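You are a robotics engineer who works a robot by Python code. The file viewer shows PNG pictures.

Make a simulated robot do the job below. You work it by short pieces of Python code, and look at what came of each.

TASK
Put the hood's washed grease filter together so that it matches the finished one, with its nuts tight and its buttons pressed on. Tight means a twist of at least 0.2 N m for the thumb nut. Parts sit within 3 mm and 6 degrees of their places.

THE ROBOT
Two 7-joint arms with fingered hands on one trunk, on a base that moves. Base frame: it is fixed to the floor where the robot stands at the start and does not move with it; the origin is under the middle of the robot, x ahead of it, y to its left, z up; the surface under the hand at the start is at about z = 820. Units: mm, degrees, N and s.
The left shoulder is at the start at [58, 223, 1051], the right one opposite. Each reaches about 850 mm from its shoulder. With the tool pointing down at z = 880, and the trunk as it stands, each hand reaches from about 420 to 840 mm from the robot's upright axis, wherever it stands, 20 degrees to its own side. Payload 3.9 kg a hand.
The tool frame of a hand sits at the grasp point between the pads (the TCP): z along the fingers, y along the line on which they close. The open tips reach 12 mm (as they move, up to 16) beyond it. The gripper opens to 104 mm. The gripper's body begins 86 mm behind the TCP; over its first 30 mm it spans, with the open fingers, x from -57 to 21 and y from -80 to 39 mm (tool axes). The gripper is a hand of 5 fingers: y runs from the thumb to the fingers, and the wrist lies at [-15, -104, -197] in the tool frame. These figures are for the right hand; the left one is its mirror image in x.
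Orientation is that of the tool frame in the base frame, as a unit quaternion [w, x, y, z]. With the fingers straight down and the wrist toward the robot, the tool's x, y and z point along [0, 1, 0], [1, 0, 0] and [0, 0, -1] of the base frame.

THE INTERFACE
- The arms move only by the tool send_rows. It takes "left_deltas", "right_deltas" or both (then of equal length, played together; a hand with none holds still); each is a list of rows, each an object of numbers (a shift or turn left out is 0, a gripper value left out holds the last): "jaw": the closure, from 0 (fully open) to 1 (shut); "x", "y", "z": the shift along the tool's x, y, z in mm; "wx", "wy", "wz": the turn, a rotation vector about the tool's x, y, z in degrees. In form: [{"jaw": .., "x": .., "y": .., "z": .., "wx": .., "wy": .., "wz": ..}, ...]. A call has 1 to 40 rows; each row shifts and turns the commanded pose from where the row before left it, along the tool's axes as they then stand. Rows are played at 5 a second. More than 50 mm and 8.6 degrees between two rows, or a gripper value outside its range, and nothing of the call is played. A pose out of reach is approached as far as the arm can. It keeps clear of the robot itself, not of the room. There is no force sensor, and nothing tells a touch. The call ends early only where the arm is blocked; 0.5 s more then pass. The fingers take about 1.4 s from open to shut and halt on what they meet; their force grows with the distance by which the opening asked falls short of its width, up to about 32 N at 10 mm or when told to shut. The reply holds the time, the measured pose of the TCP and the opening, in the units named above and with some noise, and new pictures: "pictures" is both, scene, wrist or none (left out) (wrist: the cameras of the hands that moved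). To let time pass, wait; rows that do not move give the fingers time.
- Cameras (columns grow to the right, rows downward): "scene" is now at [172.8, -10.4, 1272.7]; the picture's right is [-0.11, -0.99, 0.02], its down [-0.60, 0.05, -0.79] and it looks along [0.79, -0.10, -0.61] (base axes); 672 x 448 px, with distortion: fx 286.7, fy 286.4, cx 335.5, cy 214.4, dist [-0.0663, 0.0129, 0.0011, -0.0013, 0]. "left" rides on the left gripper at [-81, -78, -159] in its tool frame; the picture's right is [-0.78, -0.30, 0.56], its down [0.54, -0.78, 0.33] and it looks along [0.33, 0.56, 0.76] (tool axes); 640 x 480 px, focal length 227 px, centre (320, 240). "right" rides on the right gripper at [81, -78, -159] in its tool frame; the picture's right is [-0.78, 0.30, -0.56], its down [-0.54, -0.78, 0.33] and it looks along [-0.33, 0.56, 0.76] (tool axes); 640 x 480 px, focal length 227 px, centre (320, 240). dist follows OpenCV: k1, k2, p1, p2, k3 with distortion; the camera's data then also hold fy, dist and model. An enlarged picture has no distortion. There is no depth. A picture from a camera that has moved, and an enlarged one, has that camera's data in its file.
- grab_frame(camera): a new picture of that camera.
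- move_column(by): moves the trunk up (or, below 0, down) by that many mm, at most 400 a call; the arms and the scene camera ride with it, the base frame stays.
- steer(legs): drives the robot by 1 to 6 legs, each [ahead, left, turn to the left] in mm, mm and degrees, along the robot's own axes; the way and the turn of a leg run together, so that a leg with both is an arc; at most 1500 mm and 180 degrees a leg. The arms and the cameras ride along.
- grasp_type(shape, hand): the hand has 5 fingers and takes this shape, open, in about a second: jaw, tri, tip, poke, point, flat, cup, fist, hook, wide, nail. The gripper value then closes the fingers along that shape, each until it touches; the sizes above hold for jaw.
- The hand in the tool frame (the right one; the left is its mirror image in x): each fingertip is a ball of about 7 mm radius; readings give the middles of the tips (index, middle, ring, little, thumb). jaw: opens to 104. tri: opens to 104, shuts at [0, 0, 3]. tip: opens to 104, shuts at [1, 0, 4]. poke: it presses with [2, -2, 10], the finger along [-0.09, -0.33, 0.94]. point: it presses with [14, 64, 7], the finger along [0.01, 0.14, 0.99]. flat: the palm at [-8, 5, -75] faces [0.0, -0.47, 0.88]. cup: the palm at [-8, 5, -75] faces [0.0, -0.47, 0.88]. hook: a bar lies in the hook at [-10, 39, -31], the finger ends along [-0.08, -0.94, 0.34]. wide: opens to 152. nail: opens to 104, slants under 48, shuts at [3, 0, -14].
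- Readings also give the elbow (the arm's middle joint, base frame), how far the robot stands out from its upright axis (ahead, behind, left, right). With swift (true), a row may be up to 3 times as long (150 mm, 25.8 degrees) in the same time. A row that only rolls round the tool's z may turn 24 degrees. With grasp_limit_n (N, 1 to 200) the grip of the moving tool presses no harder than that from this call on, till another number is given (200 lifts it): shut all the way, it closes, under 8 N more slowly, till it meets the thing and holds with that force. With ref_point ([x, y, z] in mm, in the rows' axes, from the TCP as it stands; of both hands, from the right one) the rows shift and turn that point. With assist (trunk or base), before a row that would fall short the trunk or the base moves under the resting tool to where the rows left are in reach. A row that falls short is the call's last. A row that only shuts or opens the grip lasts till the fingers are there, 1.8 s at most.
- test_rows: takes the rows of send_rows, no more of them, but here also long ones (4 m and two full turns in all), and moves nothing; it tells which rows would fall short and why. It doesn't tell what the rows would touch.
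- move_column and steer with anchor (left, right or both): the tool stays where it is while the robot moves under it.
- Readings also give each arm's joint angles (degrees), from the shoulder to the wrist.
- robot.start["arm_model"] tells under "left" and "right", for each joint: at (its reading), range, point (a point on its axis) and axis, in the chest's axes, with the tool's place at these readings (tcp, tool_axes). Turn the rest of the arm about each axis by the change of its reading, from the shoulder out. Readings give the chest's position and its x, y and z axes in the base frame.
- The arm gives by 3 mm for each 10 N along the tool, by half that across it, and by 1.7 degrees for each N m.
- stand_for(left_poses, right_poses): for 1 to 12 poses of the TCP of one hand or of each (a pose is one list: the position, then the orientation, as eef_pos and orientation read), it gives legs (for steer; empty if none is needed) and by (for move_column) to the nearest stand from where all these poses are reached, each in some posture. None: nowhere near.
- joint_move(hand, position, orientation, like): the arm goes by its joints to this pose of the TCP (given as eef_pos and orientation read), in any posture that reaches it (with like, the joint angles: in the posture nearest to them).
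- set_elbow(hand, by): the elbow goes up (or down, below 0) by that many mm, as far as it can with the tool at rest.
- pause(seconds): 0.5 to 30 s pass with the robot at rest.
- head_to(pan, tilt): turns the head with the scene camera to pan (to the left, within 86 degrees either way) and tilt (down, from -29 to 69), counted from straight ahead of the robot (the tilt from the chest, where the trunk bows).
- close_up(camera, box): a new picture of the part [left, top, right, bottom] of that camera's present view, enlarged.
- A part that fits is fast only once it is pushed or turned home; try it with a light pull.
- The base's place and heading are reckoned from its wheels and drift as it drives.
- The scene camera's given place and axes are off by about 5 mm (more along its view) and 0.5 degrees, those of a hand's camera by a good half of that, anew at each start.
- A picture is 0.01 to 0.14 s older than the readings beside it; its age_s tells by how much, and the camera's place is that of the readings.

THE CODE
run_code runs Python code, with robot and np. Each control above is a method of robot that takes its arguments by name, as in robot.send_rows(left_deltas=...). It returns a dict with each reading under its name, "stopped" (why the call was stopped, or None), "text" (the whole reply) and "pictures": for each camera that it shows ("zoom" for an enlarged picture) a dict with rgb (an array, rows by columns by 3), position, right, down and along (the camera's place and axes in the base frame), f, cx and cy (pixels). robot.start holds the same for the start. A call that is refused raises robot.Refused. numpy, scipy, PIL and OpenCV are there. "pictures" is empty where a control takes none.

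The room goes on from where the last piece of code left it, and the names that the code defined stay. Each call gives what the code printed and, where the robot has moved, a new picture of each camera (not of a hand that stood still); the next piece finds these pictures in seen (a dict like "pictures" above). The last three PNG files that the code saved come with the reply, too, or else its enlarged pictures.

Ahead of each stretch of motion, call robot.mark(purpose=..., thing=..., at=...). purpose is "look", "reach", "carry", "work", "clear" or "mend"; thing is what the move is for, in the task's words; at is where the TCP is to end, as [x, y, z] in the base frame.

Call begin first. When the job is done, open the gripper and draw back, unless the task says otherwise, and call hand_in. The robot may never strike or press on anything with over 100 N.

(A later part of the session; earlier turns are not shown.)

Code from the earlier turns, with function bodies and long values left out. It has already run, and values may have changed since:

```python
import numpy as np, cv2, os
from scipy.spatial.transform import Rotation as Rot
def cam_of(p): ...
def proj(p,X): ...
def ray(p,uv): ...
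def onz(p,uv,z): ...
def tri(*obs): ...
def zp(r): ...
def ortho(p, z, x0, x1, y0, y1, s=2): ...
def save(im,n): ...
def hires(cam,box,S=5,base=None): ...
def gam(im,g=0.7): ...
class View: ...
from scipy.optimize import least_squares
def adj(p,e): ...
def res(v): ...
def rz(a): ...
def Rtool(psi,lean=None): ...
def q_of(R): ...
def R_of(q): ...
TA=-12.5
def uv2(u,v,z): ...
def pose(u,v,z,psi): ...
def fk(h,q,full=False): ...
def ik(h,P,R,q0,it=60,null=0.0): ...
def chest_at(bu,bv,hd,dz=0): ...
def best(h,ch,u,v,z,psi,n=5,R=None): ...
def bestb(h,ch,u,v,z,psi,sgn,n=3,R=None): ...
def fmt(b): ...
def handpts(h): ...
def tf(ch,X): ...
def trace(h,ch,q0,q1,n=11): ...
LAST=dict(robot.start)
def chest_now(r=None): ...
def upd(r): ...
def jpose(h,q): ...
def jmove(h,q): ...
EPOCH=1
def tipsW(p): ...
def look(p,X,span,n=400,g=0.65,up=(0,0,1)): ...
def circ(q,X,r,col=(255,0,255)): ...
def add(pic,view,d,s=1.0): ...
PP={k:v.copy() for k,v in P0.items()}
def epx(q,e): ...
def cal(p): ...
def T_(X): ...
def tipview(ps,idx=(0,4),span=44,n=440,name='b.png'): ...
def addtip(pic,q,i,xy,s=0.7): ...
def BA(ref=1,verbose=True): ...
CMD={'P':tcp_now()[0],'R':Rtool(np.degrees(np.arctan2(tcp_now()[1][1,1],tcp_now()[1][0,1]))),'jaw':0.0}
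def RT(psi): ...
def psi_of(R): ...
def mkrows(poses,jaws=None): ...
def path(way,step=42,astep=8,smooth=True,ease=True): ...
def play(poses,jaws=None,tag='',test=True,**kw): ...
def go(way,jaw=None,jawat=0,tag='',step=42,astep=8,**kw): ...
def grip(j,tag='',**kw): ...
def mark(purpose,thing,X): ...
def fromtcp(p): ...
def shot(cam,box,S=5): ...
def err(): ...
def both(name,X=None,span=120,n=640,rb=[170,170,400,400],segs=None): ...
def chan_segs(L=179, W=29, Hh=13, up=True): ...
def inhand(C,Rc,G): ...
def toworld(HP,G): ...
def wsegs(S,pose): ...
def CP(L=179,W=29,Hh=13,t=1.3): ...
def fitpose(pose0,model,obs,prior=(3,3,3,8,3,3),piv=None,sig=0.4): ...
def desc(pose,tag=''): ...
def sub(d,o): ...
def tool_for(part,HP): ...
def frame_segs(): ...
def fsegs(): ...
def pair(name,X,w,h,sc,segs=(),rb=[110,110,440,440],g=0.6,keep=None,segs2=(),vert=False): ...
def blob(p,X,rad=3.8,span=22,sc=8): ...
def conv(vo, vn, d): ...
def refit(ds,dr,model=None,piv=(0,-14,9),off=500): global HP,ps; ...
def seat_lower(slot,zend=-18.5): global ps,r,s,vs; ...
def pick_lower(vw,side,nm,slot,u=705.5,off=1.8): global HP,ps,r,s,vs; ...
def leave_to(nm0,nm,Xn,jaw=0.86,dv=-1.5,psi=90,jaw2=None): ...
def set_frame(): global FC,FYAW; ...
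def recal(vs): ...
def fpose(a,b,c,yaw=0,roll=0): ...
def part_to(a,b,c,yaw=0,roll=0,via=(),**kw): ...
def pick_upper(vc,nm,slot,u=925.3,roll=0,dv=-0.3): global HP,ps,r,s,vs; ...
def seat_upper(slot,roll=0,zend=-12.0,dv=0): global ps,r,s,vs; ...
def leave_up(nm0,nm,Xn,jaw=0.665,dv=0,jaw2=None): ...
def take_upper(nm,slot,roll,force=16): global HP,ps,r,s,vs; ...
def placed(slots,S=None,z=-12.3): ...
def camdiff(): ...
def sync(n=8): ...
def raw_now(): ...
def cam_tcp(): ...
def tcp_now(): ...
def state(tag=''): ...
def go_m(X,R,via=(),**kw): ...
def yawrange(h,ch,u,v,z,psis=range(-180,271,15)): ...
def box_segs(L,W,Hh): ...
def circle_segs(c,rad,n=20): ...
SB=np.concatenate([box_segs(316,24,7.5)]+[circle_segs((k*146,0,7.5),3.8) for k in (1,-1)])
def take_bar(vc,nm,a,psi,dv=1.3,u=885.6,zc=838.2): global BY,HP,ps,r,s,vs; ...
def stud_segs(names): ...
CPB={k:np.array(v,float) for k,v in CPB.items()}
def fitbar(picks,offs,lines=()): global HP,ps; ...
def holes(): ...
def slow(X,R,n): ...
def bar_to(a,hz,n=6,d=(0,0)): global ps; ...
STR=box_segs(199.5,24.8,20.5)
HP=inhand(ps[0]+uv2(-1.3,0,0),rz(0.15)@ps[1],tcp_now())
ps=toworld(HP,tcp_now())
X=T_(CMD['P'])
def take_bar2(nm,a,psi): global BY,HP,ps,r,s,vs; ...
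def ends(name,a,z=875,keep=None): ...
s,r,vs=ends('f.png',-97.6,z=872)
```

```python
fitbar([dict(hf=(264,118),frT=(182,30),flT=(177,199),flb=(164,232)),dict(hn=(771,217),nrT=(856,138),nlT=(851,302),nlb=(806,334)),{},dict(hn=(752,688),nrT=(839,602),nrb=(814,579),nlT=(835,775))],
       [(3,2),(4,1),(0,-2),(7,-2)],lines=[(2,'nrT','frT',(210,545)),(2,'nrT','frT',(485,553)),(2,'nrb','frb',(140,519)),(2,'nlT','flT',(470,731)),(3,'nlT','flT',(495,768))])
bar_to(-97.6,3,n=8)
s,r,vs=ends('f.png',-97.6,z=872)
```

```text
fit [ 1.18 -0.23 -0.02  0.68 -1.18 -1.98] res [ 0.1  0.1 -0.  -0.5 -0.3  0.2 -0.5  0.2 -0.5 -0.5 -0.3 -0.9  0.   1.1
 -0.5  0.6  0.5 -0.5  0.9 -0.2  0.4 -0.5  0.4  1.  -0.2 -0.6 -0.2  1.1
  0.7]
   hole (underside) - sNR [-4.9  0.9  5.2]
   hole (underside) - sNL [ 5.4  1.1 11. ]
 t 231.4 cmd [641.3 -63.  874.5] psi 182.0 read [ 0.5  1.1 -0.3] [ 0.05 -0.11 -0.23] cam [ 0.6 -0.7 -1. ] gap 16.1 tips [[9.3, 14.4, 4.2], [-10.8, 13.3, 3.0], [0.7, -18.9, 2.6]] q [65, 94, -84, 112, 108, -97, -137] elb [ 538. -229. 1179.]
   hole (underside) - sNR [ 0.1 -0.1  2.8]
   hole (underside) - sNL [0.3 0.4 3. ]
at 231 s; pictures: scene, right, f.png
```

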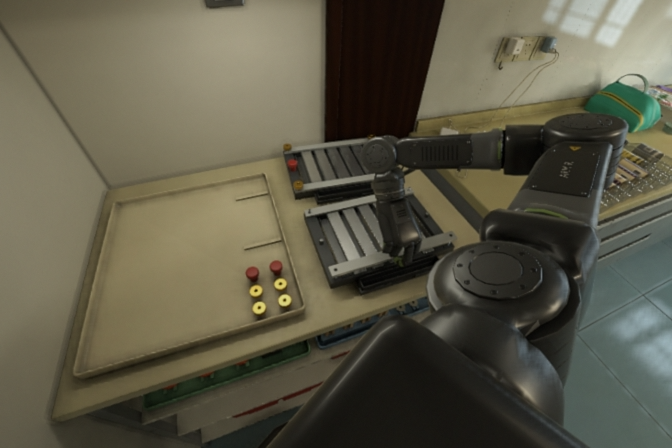

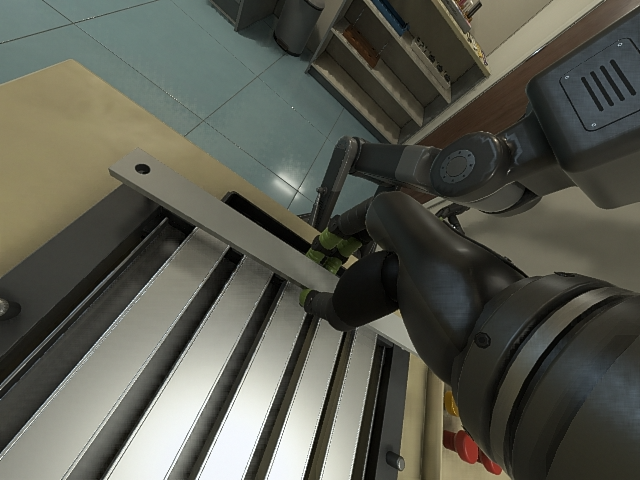

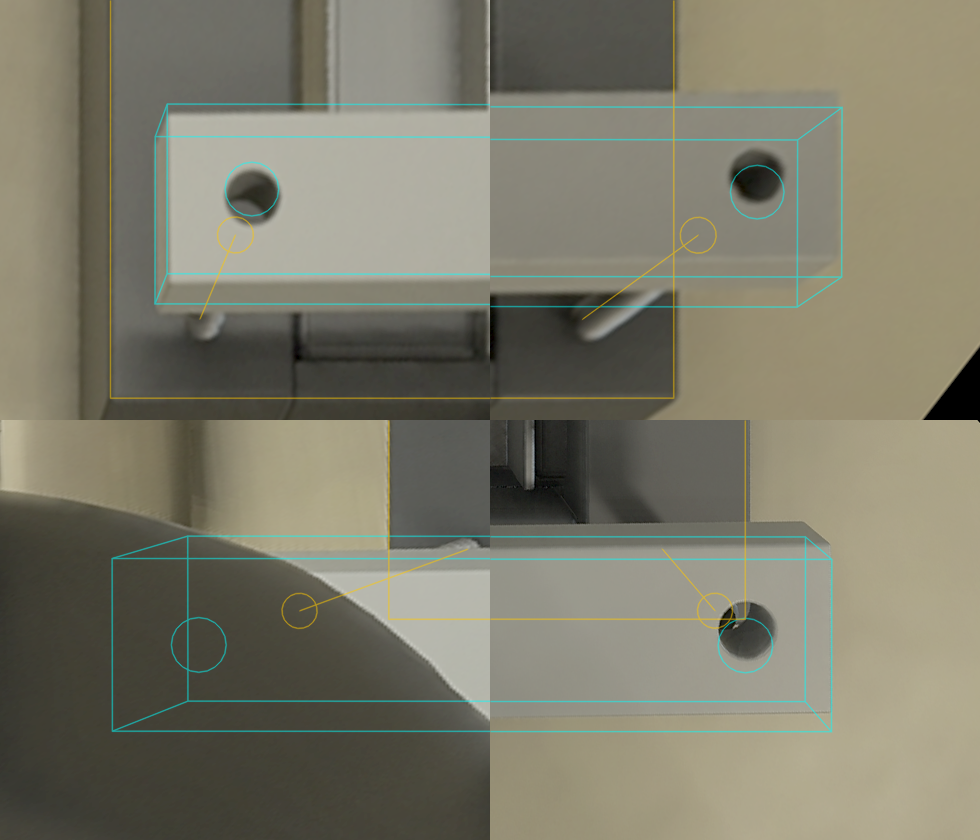

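```python
fitbar([dict(hf=(253,197),frT=(169,114),flT=(170,283),flb=(158,313)),dict(hn=(757,176),nrT=(839,90),nlT=(840,258),nlb=(796,289)),{},dict(hn=(747,630),nrT=(829,545),nrb=(802,521),nlT=(831,712))],
       [(3,2),(4,1),(0,-1),(5,-1)],lines=[(2,'nrT','frT',(330,573)),(2,'nrT','frT',(485,570)),(2,'nrb','frb',(230,551)),(3,'nlT','flT',(495,718))])
bar_to(-97.6,2,n=6)
s,r,vs=ends('f.png',-97.6,z=872)
```

```text
fit [ 0.68 -0.21  0.75 -0.19 -0.28  0.79] res [-0.8 -0.1 -0.9 -0.7 -0.5 -0.  -0.7  0.1  0.4  0.3  0.6  0.3  0.8  1.1
  0.3  0.9 -0.5 -1.   0.7 -1.6  0.8 -0.8  0.6  0.5  0.   0.3  0.4  0.4]
   hole (underside) - sNR [2.3 0.6 2.8]
   hole (underside) - sNL [-1.5  1.1  4.5]
 t 232.7 cmd [640.8 -63.8 872.9] psi 181.3 read [ 0.2  1.  -0.2] [ 0.12 -0.19  0.1 ] cam [ 0.2 -0.8 -0.8] gap 16.0 tips [[10.0, 12.9, 3.9], [-8.6, 15.7, 4.1], [-2.2, -18.5, 2.2]] q [65, 94, -84, 111, 108, -97, -137] elb [ 538. -229. 1179.]
   hole (underside) - sNR [ 0.2 -0.3  2.1]
   hole (underside) - sNL [-0.5  0.2  2.1]
at 233 s; pictures: scene, f.png
```

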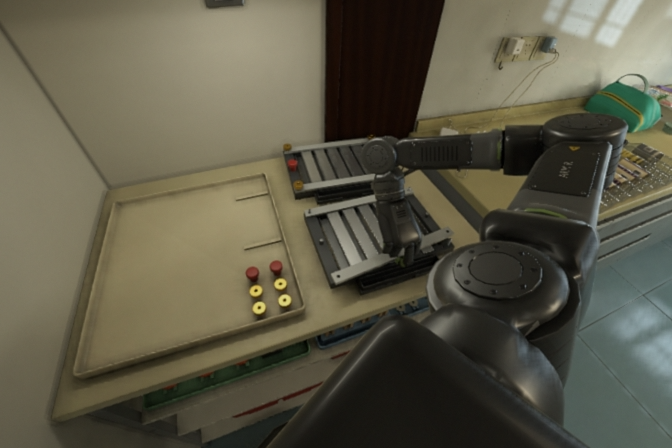

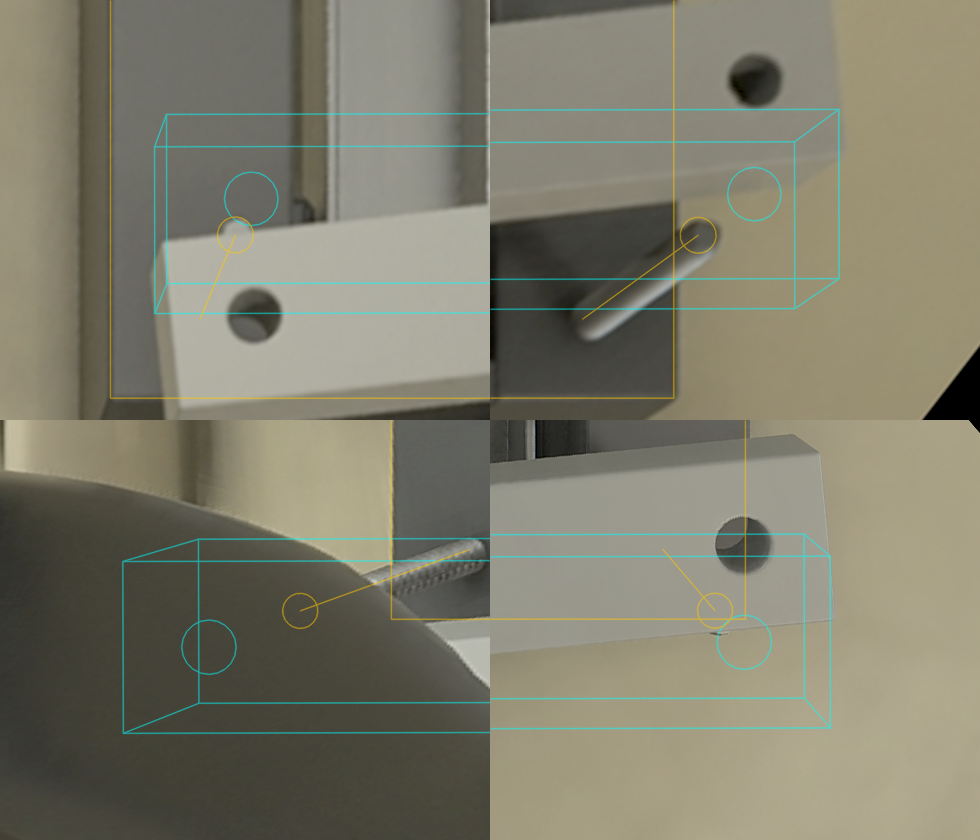

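```python
def find_hole(p,X,span=60,sc=5,rad=3.85):
    v=View(cal(p),X[2],X,span,span,sc,TA); g=v.im.astype(np.float32).mean(2)
    n=int(rad*sc*1.7); k=np.hypot(*np.meshgrid(np.arange(-n,n+1),np.arange(-n,n+1)))/sc
    ring=((k>rad+0.5)&(k<rad+2.3)).astype(np.float32); ring/=ring.sum(); inn=((k>rad-1.6)&(k<rad-0.2)).astype(np.float32); inn/=inn.sum()
    mo=cv2.filter2D(g,-1,ring); so=np.sqrt(np.maximum(cv2.filter2D(g*g,-1,ring)-mo*mo,0)); f=mo-cv2.filter2D(g,-1,inn)-1.5*so
    f[:n]=f[-n:]=-999; f[:,:n]=f[:,-n:]=-999
    i,j=np.unravel_index(f.argmax(),f.shape); return v.world(j,i),f[i,j],v.uv(j,i)
def zoomat(cam,X,w=60):
    g=robot.grab_frame(camera=cam)['pictures'][cam]; c=proj(g,X); H,W=g['rgb'].shape[:2]; h=w*H/W
    x0=int(np.clip(c[0]-w,0,W-2*w)); y0=int(np.clip(c[1]-h,0,H-2*h))
    z=zp(robot.close_up(camera=cam,box=[x0,y0,x0+2*w,int(y0+2*h)])); z=dict(z); z['cam']=cam; z['tcp']=tcp_now(); z['tips']=np.array(LAST['right_fingertips']); z['ep']=EPOCH
    return fromtcp(z) if cam=='right' else z
def watch():
    X=uv2(643.7,-207,876); h=find_hole(zoomat('right',X,70),X); return T_(h[0]).round(1),round(h[1])
print(watch())
for i in range(3):
    upd(robot.pause(seconds=0.5)); print(LAST['t'],watch(),[LAST['right_fingertips'][i] for i in (0,1,4)],LAST['right_finger_gap'])
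```

```text
(array([ 657.5, -206.6,  876. ]), 69)
233.2 (array([ 659.9, -206.6,  876. ]), 71) [[10.0, 12.9, 3.9], [-8.9, 15.1, 4.2], [-2.6, -19.2, 3.2]] 15.9
233.7 (array([ 656.1, -207.2,  876. ]), 65) [[10.0, 12.9, 3.9], [-10.3, 15.1, 4.1], [-2.6, -19.2, 3.2]] 15.9
234.2 (array([ 656.7, -208.6,  876. ]), 61) [[10.0, 12.9, 3.9], [-7.0, 14.5, 3.4], [-1.0, -19.5, 3.0]] 15.5
at 234 s; pictures: scene, 1334_zoom.png, 1338_zoom.png, 1342_zoom.png
```

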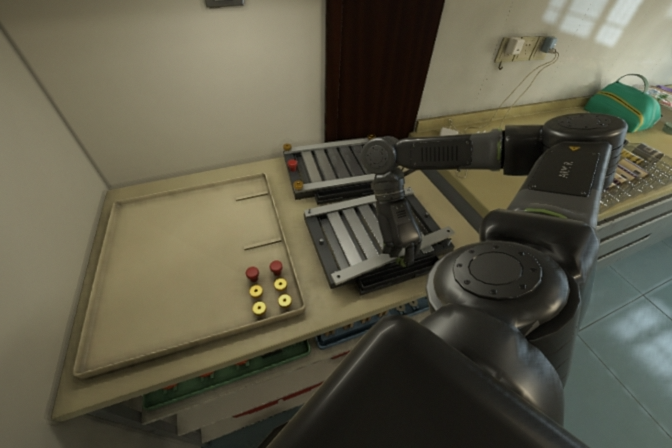

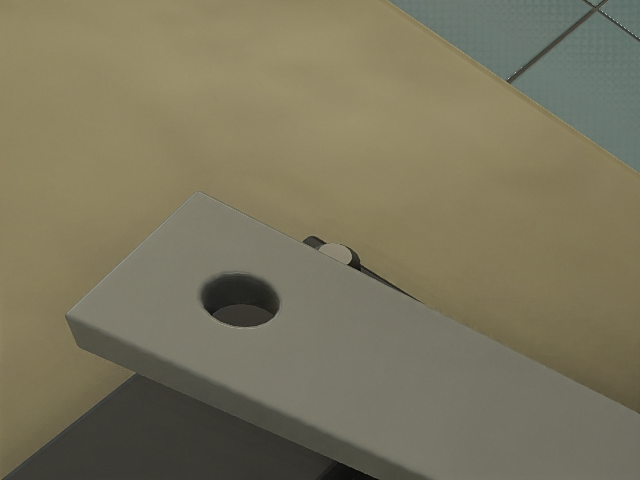

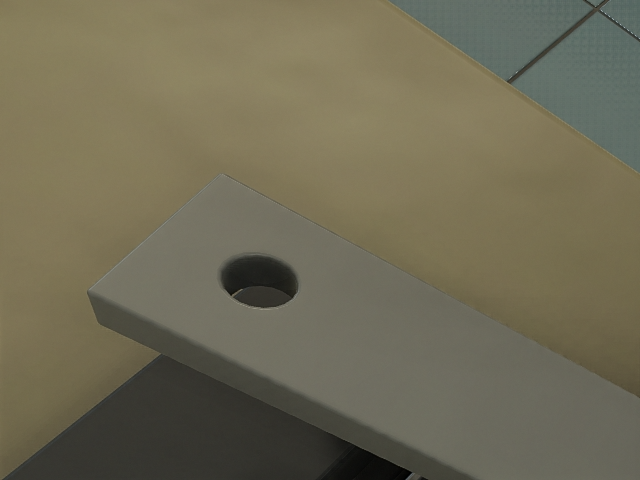

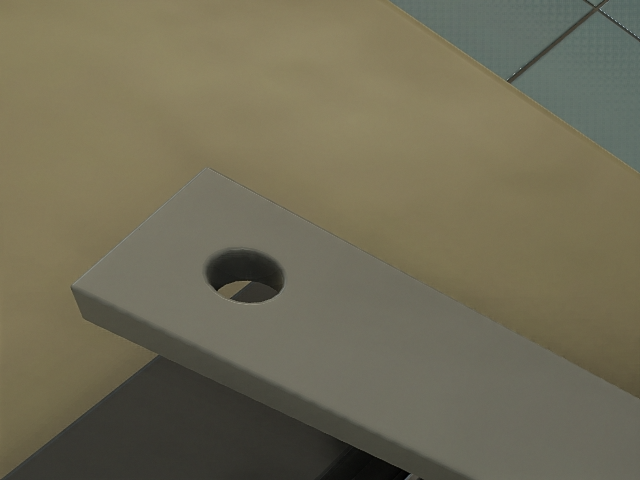

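```python
grip(1.0,grasp_limit_n=12); print(watch())
for i in range(2):
    upd(robot.pause(seconds=0.5)); print(LAST['t'],watch(),[LAST['right_fingertips'][i] for i in (0,1,4)],LAST['right_finger_gap'])
p=shot('right',[250,200,380,330],5); q=look(cal(p),tcp_now()[0],70,600); save(q['rgb'],'k.png')
```

```text
t 234.9 cmd [640.8 -63.8 872.9] psi 181.3 read [-0.2  0.9 -0.3] [ 0.13 -0.19  0.19] cam [-0.3 -0.9 -0.9] gap 16.0 tips [[10.0, 12.9, 3.9], [-8.9, 15.4, 4.1], [-1.0, -19.5, 3.0]] q [65, 94, -84, 111, 108, -97, -137] elb [ 538. -229. 1179.]
(array([ 655.9, -208.2,  876. ]), 64)
235.4 (array([ 655.9, -208.2,  876. ]), 63) [[8.4, 15.3, 4.1], [-8.9, 15.4, 4.1], [-0.4, -19.6, 3.2]] 17.2
235.9 (array([ 656.7, -208. ,  876. ]), 69) [[8.8, 13.9, 4.0], [-8.9, 15.4, 4.1], [-0.4, -19.6, 3.2]] 17.0
at 236 s; pictures: scene, k.png
```

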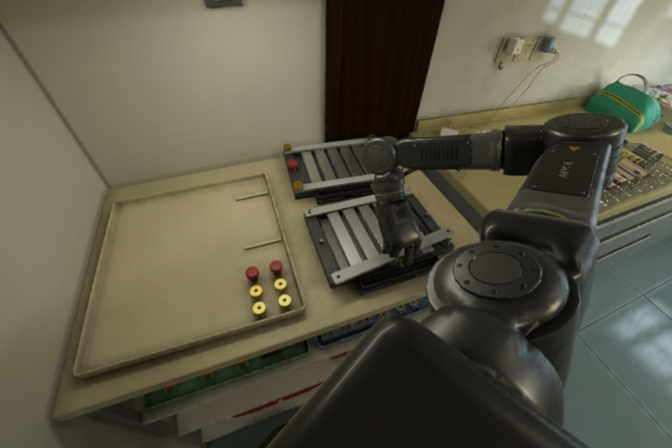

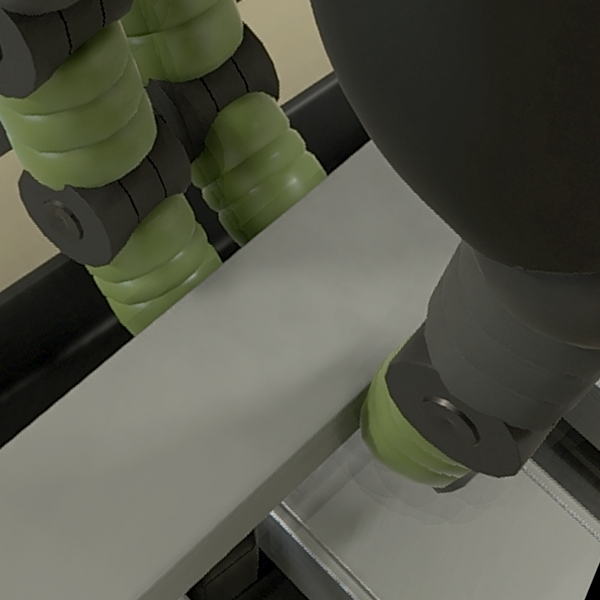

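```python
OFFS={'s':uv2(-0.25,-0.5,0),'r':uv2(0.15,-0.75,0)}
def shifted(p,o): q=cal(p); q=dict(q); q['position']=q['position']-o; return q
def measure_bar(zguess=876,show='f.png'):
    global ps,HP,s,r,vs
    s,r,vs=ends(show,-97.6,z=zguess-4)
    hL=find_hole(s,uv2(643.7,85,zguess)); hR=find_hole(s,uv2(643.7,-207,zguess)); hRr=find_hole(r,uv2(643.7,-207,zguess))
    cs,cr=shifted(s,OFFS['s']),shifted(r,OFFS['r']); C0,R0=toworld(HP,tcp_now()); piv=np.array([0,0,4.])
    def mk(v):
        R=R0@Rot.from_rotvec(np.radians(v[3:])).as_matrix(); return C0+R0@(v[:3]+piv)-R@piv,R
    def f(v):
        C,R=mk(v); out=[v/np.array([1,1,1,1,2,8.])]
        for c,h,n in ((cs,hL,'hf'),(cs,hR,'hn'),(cr,hRr,'hn')):
            X=C+R@CPB[n]; out.append((proj(c,X)-h[2])*np.linalg.norm(X-c['position'])/c['f']/0.25)
        return np.concatenate(out)
    sl=least_squares(f,np.zeros(6)); print('scores',round(hL[1]),round(hR[1]),round(hRr[1]),'fit',sl.x.round(2),'res',sl.fun[6:].round(1))
    ps=mk(sl.x); HP=inhand(*ps,tcp_now()); holes()
def bar_to2(hL,hR,n=6,dL=(0,0),dR=(0,0)):
    global ps
    L=PP['sNL']+uv2(*dL,hL); Rr=PP['sNR']+uv2(*dR,hR); x=(L-Rr)/np.linalg.norm(L-Rr); y=np.cross([0,0,1],x); y/=np.linalg.norm(y)
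    X,R=tool_for(((L+Rr)/2,np.array([x,y,np.cross(x,y)]).T),HP); P,Rm=tcp_now()
    slow(X-T_(P-CMD['P']),CMD['R']@Rm.T@R,n); ps=toworld(HP,tcp_now()); holes()
measure_bar()
bar_to2(7,2,n=12)
measure_bar(878)
```

```text
scores 95 61 65 fit [ 0.35  0.43  0.31 -0.04  1.21  5.81] res [-0.2  0.   1.  -0.2  0.   0.7]
   hole (underside) - sNR [14.5  0.8  5.5]
   hole (underside) - sNL [-16.   -0.3  -0.8]
 t 238.5 cmd [641.3 -63.9 875. ] psi 175.3 read [-0.3  0.8 -1.6] [ 0.11 -0.23  0.55] cam [-0.7 -0.7 -1.6] gap 17.0 tips [[8.3, 13.1, 4.2], [-8.9, 15.4, 4.1], [-1.6, -20.8, 2.6]] q [65, 96, -84, 110, 112, -94, -136] elb [ 529. -237. 1184.]
   hole (underside) - sNR [ 0.2 -0.2  1.5]
   hole (underside) - sNL [-0.5  0.2  6.7]
scores 95 60 62 fit [ 0.87  0.66 -0.32 -0.06  2.42  5.84] res [ 0.  -0.1  1.1 -0.2  0.2  0.8]
   hole (underside) - sNR [14.4  1.3  7.4]
   hole (underside) - sNL [-16.    0.1   0.2]
at 239 s; pictures: scene, right, f.png
```

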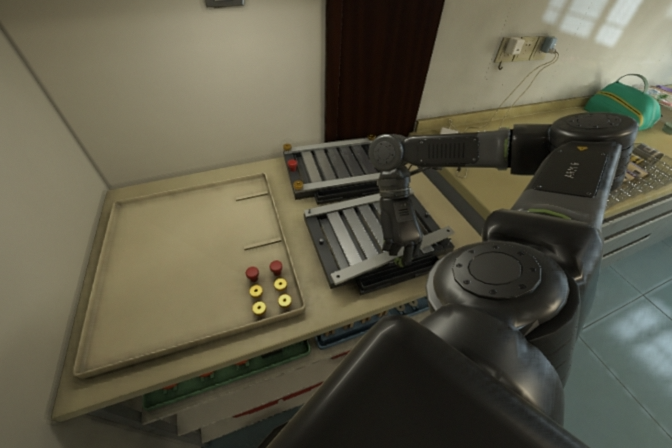

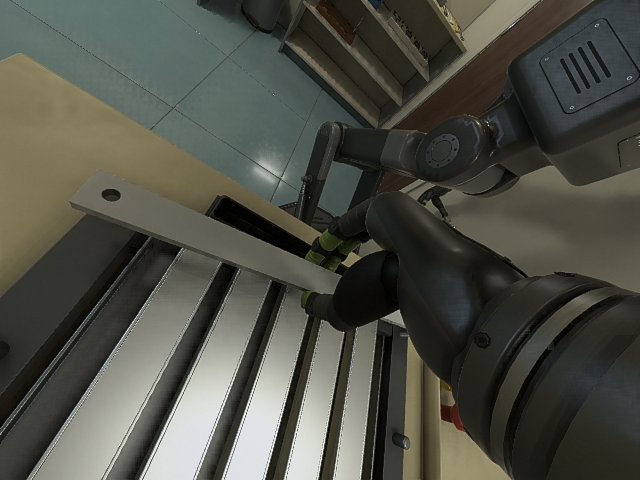

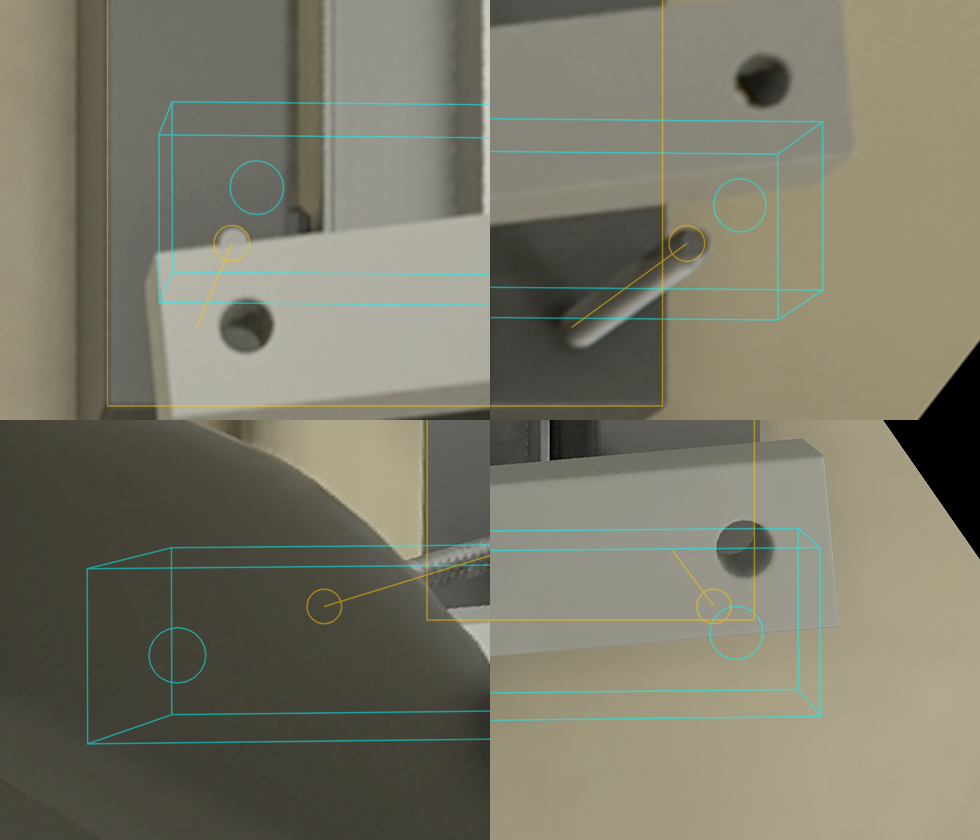

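```python
mark('mend','second clamp bar',(640,-63,888))
Rl=Rot.from_rotvec(uv2(np.radians(1.0),0,0)).as_matrix()
slow((637.5,-63.5,876),Rl@RT(184),8)
slow((639.5,-63.5,888),Rl@RT(181),10)
upd(robot.pause(seconds=0.5))
ps=toworld(HP,tcp_now()); measure_bar(889)
```

```text
t 240.5 cmd [637.5 -63.5 876. ] psi 184.0 read [ 1.5  0.9 -1.9] [0.31 0.03 0.06] cam [ 1.  -1.5 -0.1] gap 16.5 tips [[8.0, 15.6, 6.3], [-10.0, 11.9, 3.2], [5.1, -20.5, 3.1]] q [64, 95, -84, 112, 109, -97, -141] elb [ 535. -232. 1183.]
 t 242.9 cmd [639.5 -63.5 888. ] psi 181.0 read [ 1.6  0.2 -1.3] [0.22 0.06 0.22] cam [ 2.2 -0.3 -2.7] gap 16.9 tips [[8.7, 12.6, 3.9], [-8.6, 13.5, 3.2], [-1.2, -19.7, 3.9]] q [65, 96, -82, 111, 111, -98, -139] elb [ 529. -234. 1184.]
scores 96 59 48 fit [-1.5  -0.6  -0.49  0.06  0.33 -8.4 ] res [ 0.5 -0.1 -0.4 -0.2  0.4 -0.1]
   hole (underside) - sNR [ 8.1 -0.2 18.5]
   hole (underside) - sNL [-8.5 -0.2 12. ]
at 243 s; pictures: scene, right, f.png
```

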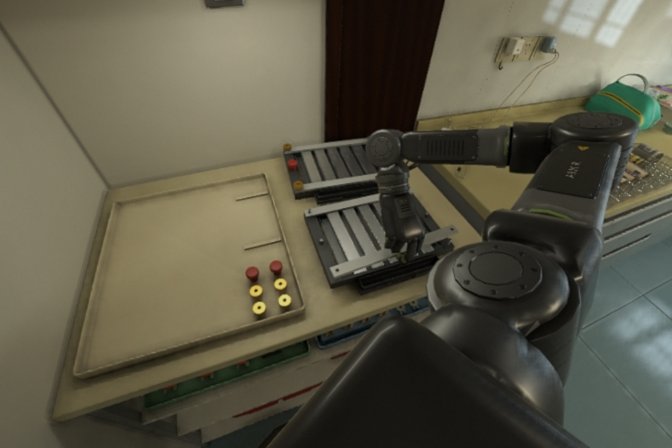

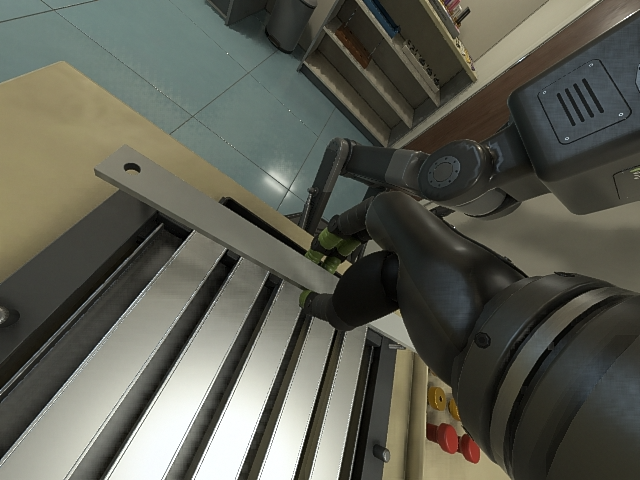

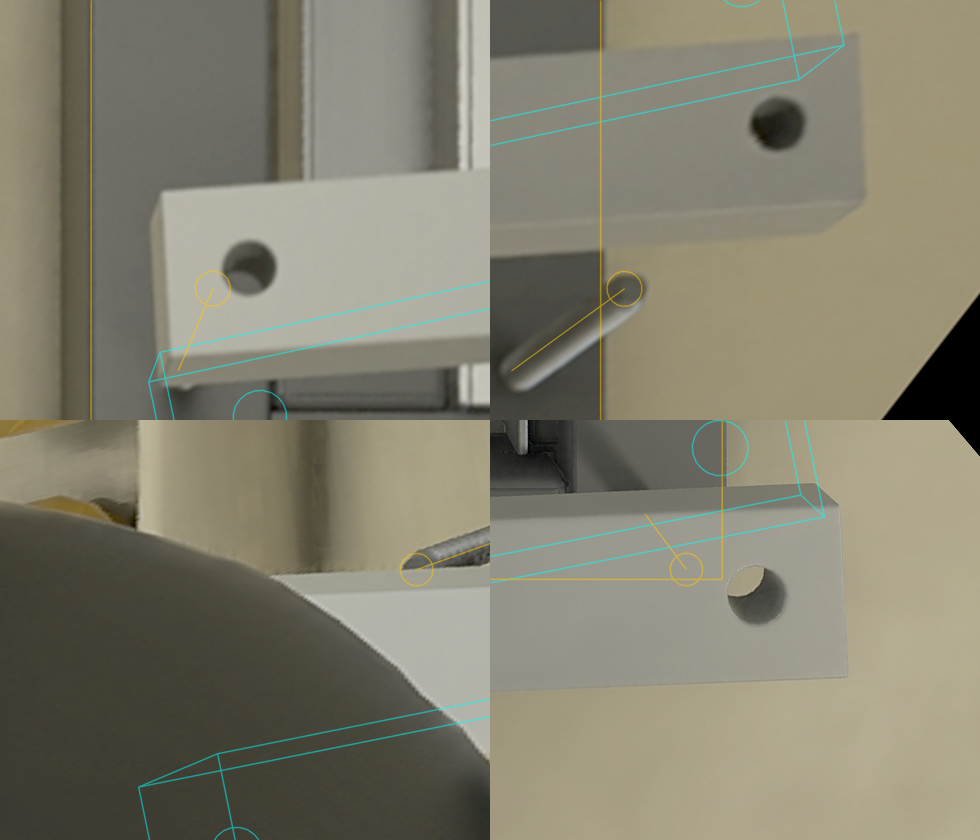

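```python
def watch(z=890):
    X=uv2(645,-207,z); h=find_hole(zoomat('right',X,70),X); return T_(h[0]).round(1),round(h[1])
print(watch())
for i in range(3):
    upd(robot.pause(seconds=0.5)); print(LAST['t'],watch(),[LAST['right_fingertips'][i] for i in (0,1,4)],LAST['right_finger_gap'])
save(np.zeros((8,8,3),np.uint8),'z.png')
```

```text
(array([ 651. , -208.4,  890. ]), 44)
243.9 (array([ 651. , -208.2,  890. ]), 44) [[8.7, 12.6, 3.9], [-8.6, 13.5, 3.2], [-1.2, -19.7, 3.9]] 16.8
244.4 (array([ 653. , -207.8,  890. ]), 44) [[8.7, 12.6, 3.9], [-7.6, 14.8, 2.8], [-1.2, -19.7, 3.9]] 17.1
244.9 (array([ 653., -208.,  890.]), 47) [[8.7, 12.6, 3.9], [-7.6, 14.8, 2.8], [-1.2, -19.7, 3.9]] 17.1
at 245 s; pictures: scene, z.png
```

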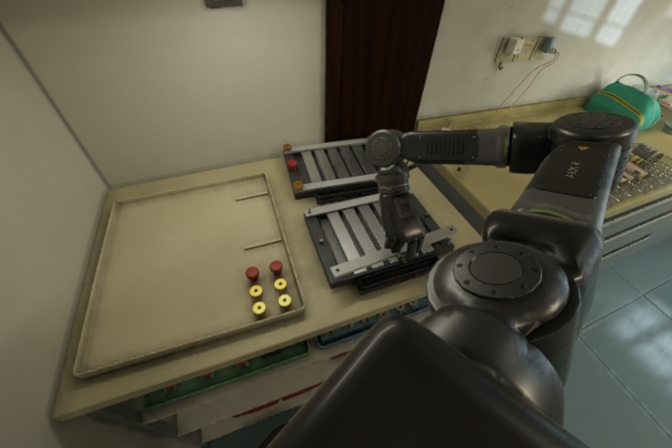

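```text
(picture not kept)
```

```python
mark('carry','second clamp bar',(641,-62,857))
measure_bar(889)
bar_to2(10,2.5,n=10)
measure_bar(879)
```

```text
scores 95 59 46 fit [-0.3  -0.25 -0.2   0.02 -0.58  0.39] res [ 0.1 -0.  -0.1 -0.1  0.1 -0. ]
   hole (underside) - sNR [ 9.4 -0.4 16.8]
   hole (underside) - sNL [-9.2 -0.5 13.3]
 t 247.2 cmd [639.3 -63.1 879.1] psi 177.4 read [-0.6  0.1 -0.3] [-0.14 -0.07  0.19] cam [ 0.7 -1.7  0.1] gap 17.4 tips [[8.7, 12.6, 3.9], [-7.5, 12.9, 2.7], [0.2, -21.3, 3.6]] q [64, 96, -83, 110, 113, -95, -139] elb [ 527. -237. 1188.]
   hole (underside) - sNR [-1.9 -0.5  5.1]
   hole (underside) - sNL [-1.4 -0.1 10.9]
scores 94 57 50 fit [ 0.1  -0.57  0.34  0.03 -0.34 -1.71] res [ 0.   0.1  2.  -0.5  0.4  1.5]
   hole (underside) - sNR [-5.7 -0.3  4.6]
   hole (underside) - sNL [ 3.6 -0.1 12.1]
at 247 s; pictures: scene, right, f.png
```

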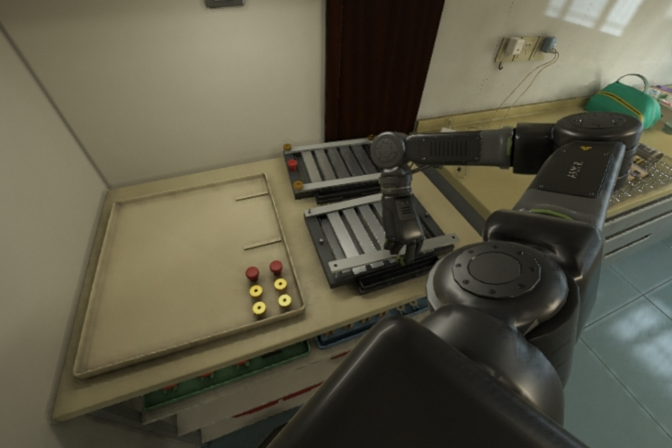

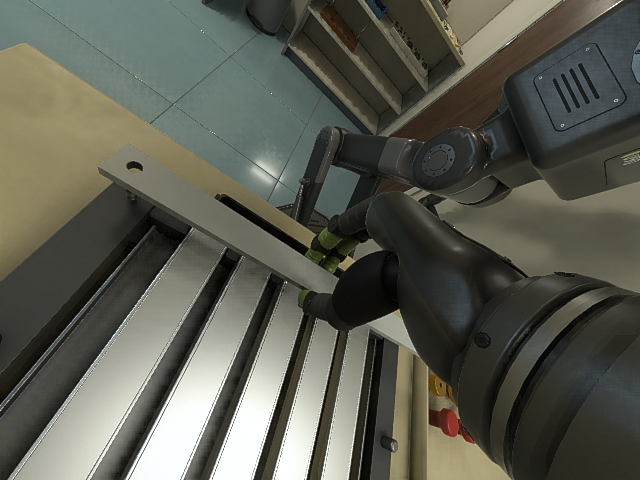

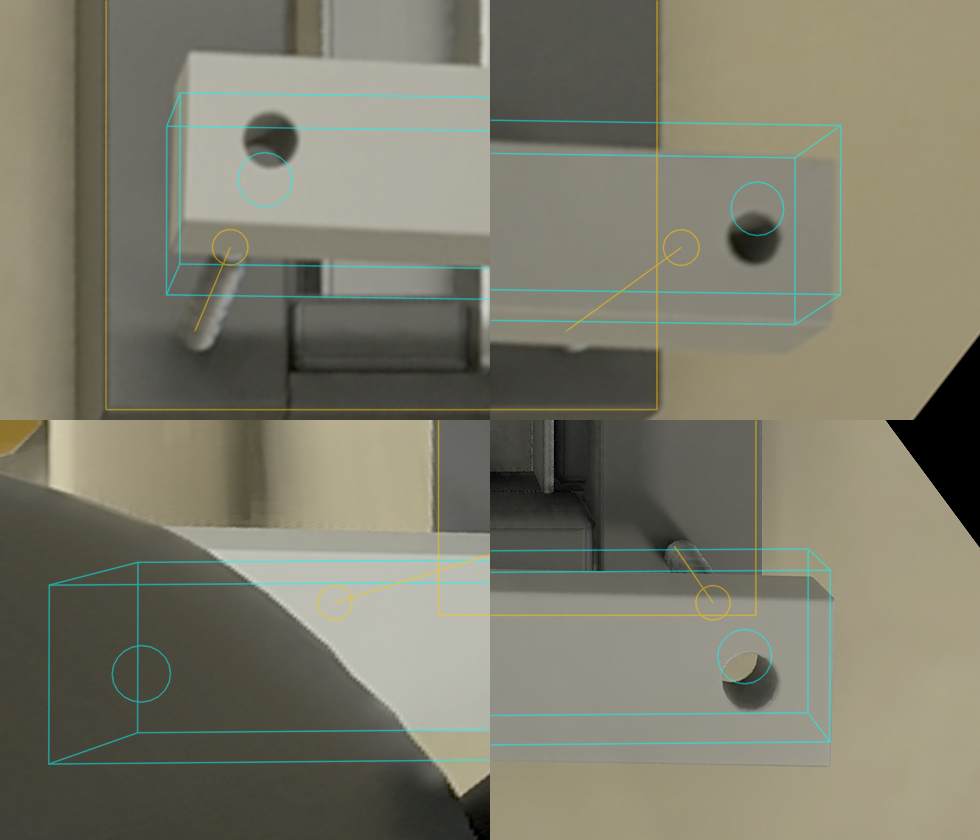

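```python
bar_to2(9,-3.5,n=5,dL=(3.6,0),dR=(-5.5,0))
bar_to2(9,-3.5,n=10,dL=(-0.5,0),dR=(2.5,0))
measure_bar(876)
```

```text
t 248.3 cmd [639.4 -63.  873.4] psi 177.4 read [-0.1 -0.1 -0.2] [-0.03 -0.27  0.06] cam [ 0.  -1.8 -1.8] gap 17.5 tips [[8.7, 12.6, 3.9], [-7.5, 12.9, 2.7], [0.2, -21.3, 3.6]] q [64, 96, -84, 110, 113, -93, -141] elb [ 522. -238. 1184.]
   hole (underside) - sNR [-5.6 -0.1 -4. ]
   hole (underside) - sNL [ 3.7 -0.   8.7]
 t 250.5 cmd [641.5 -63.  873.8] psi 179.8 read [ 1.6  0.  -1.2] [ 0.31 -0.09 -0.31] cam [ 3.2 -1.8 -0.3] gap 18.5 tips [[8.7, 14.4, 4.4], [-8.9, 13.7, 2.7], [0.0, -19.8, 3.0]] q [64, 96, -84, 109, 112, -95, -143] elb [ 530. -236. 1182.]
   hole (underside) - sNR [ 4.  -0.4 -4.6]
   hole (underside) - sNL [ 2.3 -0.3  9.6]
scores 94 58 79 fit [-0.15  0.88 -1.07 -0.05  1.04 -1.03] res [ 0.2 -0.2  1.1 -0.6  0.4  1. ]
   hole (underside) - sNR [ 0.5 -0.7 -3. ]
   hole (underside) - sNL [ 4.  -0.4  5.9]
at 251 s; pictures: scene, right, f.png
```

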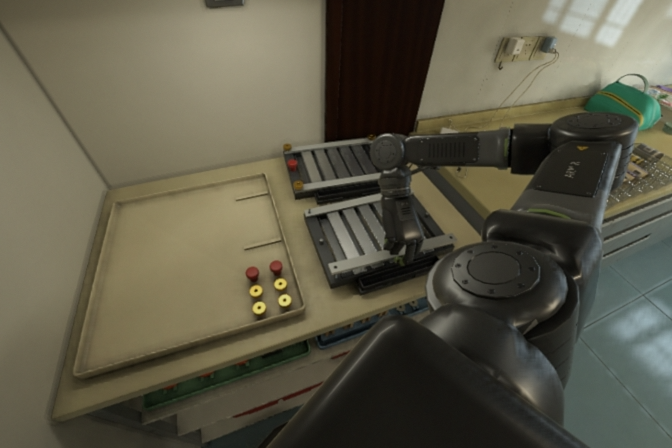

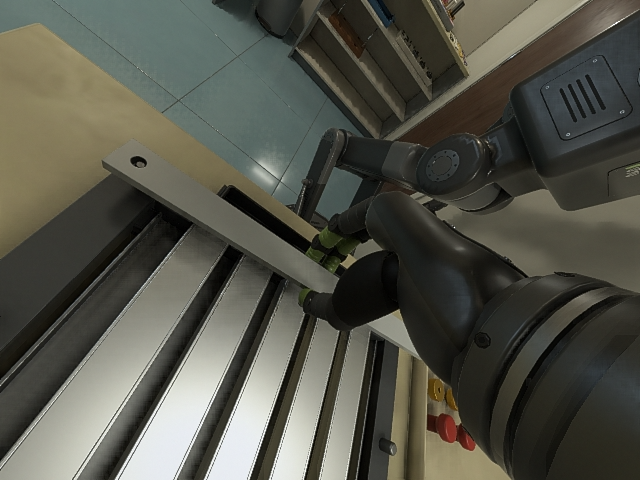

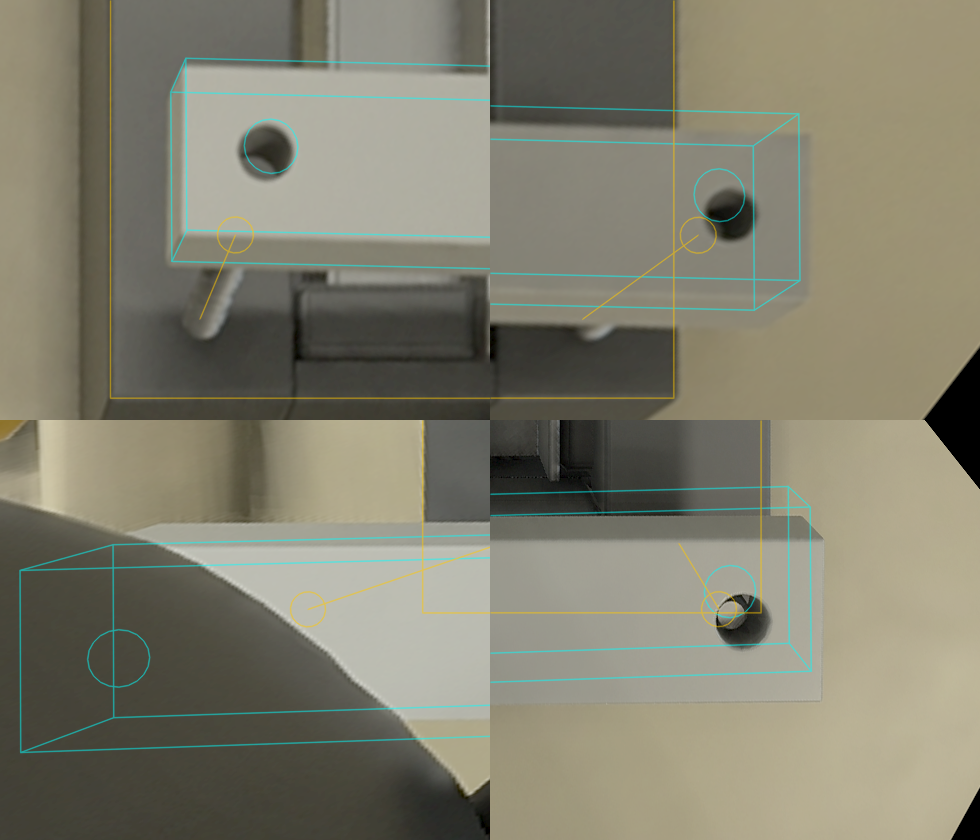

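```python
X=T_(CMD['P']); R1=rz(0.4)@CMD['R']
slow(X+[-1.7,0.3,-3.5],R1,4)
measure_bar(873)
```

```text
t 251.7 cmd [639.8 -62.7 870.3] psi 180.2 read [ 1.5  0.4 -0.1] [-0.12  0.09 -0.13] cam [ 1.2 -0.2 -1. ] gap 18.4 tips [[8.7, 14.4, 4.4], [-8.9, 13.7, 2.7], [0.0, -19.8, 3.0]] q [64, 96, -84, 109, 112, -94, -143] elb [ 529. -234. 1185.]
scores 97 53 73 fit [-0.11  0.63  1.24 -0.04 -0.15  0.27] res [-0.7  0.2 -0.8  0.6 -0.6 -0.7]
   hole (underside) - sNR [-1.2  0.2 -4.4]
   hole (underside) - sNL [-2.   0.6  3.6]
at 252 s; pictures: scene, right, f.png
```

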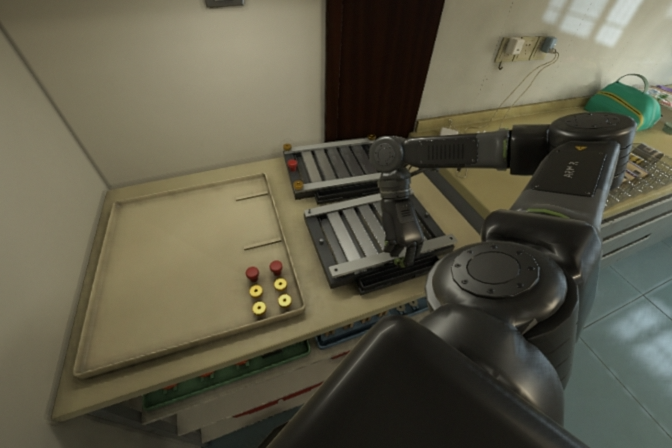

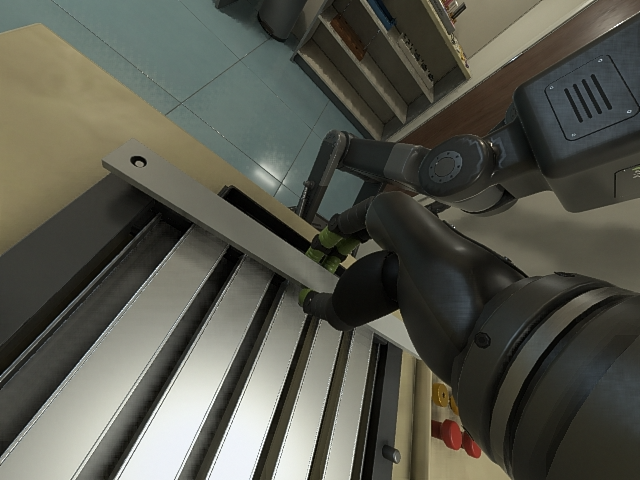

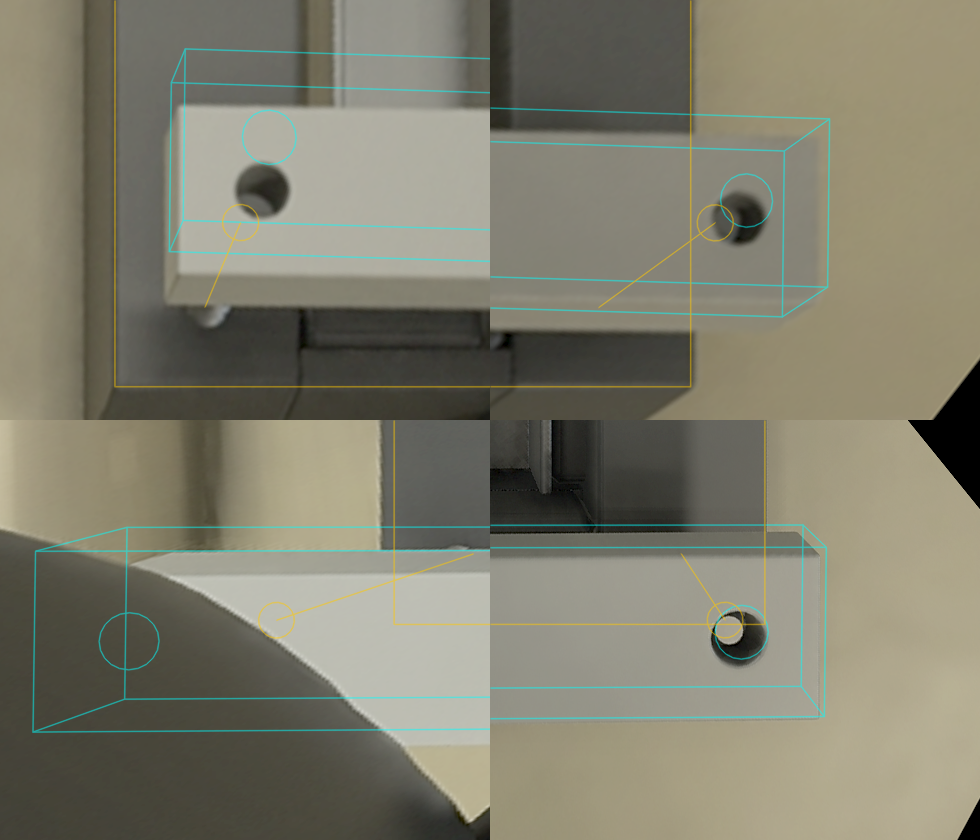

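```python
X=T_(CMD['P']); R1=Rot.from_rotvec(uv2(np.radians(-1.2),0,0)).as_matrix()@CMD['R']
slow(X+[0.7,-0.3,-6],R1,5)
measure_bar(868)
```

```text
t 252.8 cmd [640.5 -63.  864.3] psi 180.2 read [ 0.1  0.8 -1.4] [ 0.27 -0.   -0.13] cam [ 0.9 -0.4 -2.9] gap 18.4 tips [[8.7, 14.4, 4.4], [-8.9, 13.7, 2.7], [0.0, -19.8, 3.0]] q [63, 95, -84, 109, 111, -94, -142] elb [ 535. -235. 1183.]
scores 86 19 44 fit [ 0.16 -0.89 -0.32  0.06  0.31 -0.16] res [ 0.4 -0.   0.3 -0.2  0.3  0.3]
   hole (underside) - sNR [-0.2  0.1 -9.2]
   hole (underside) - sNL [-0.1  0.6 -7.7]
at 253 s; pictures: scene, right, f.png
```

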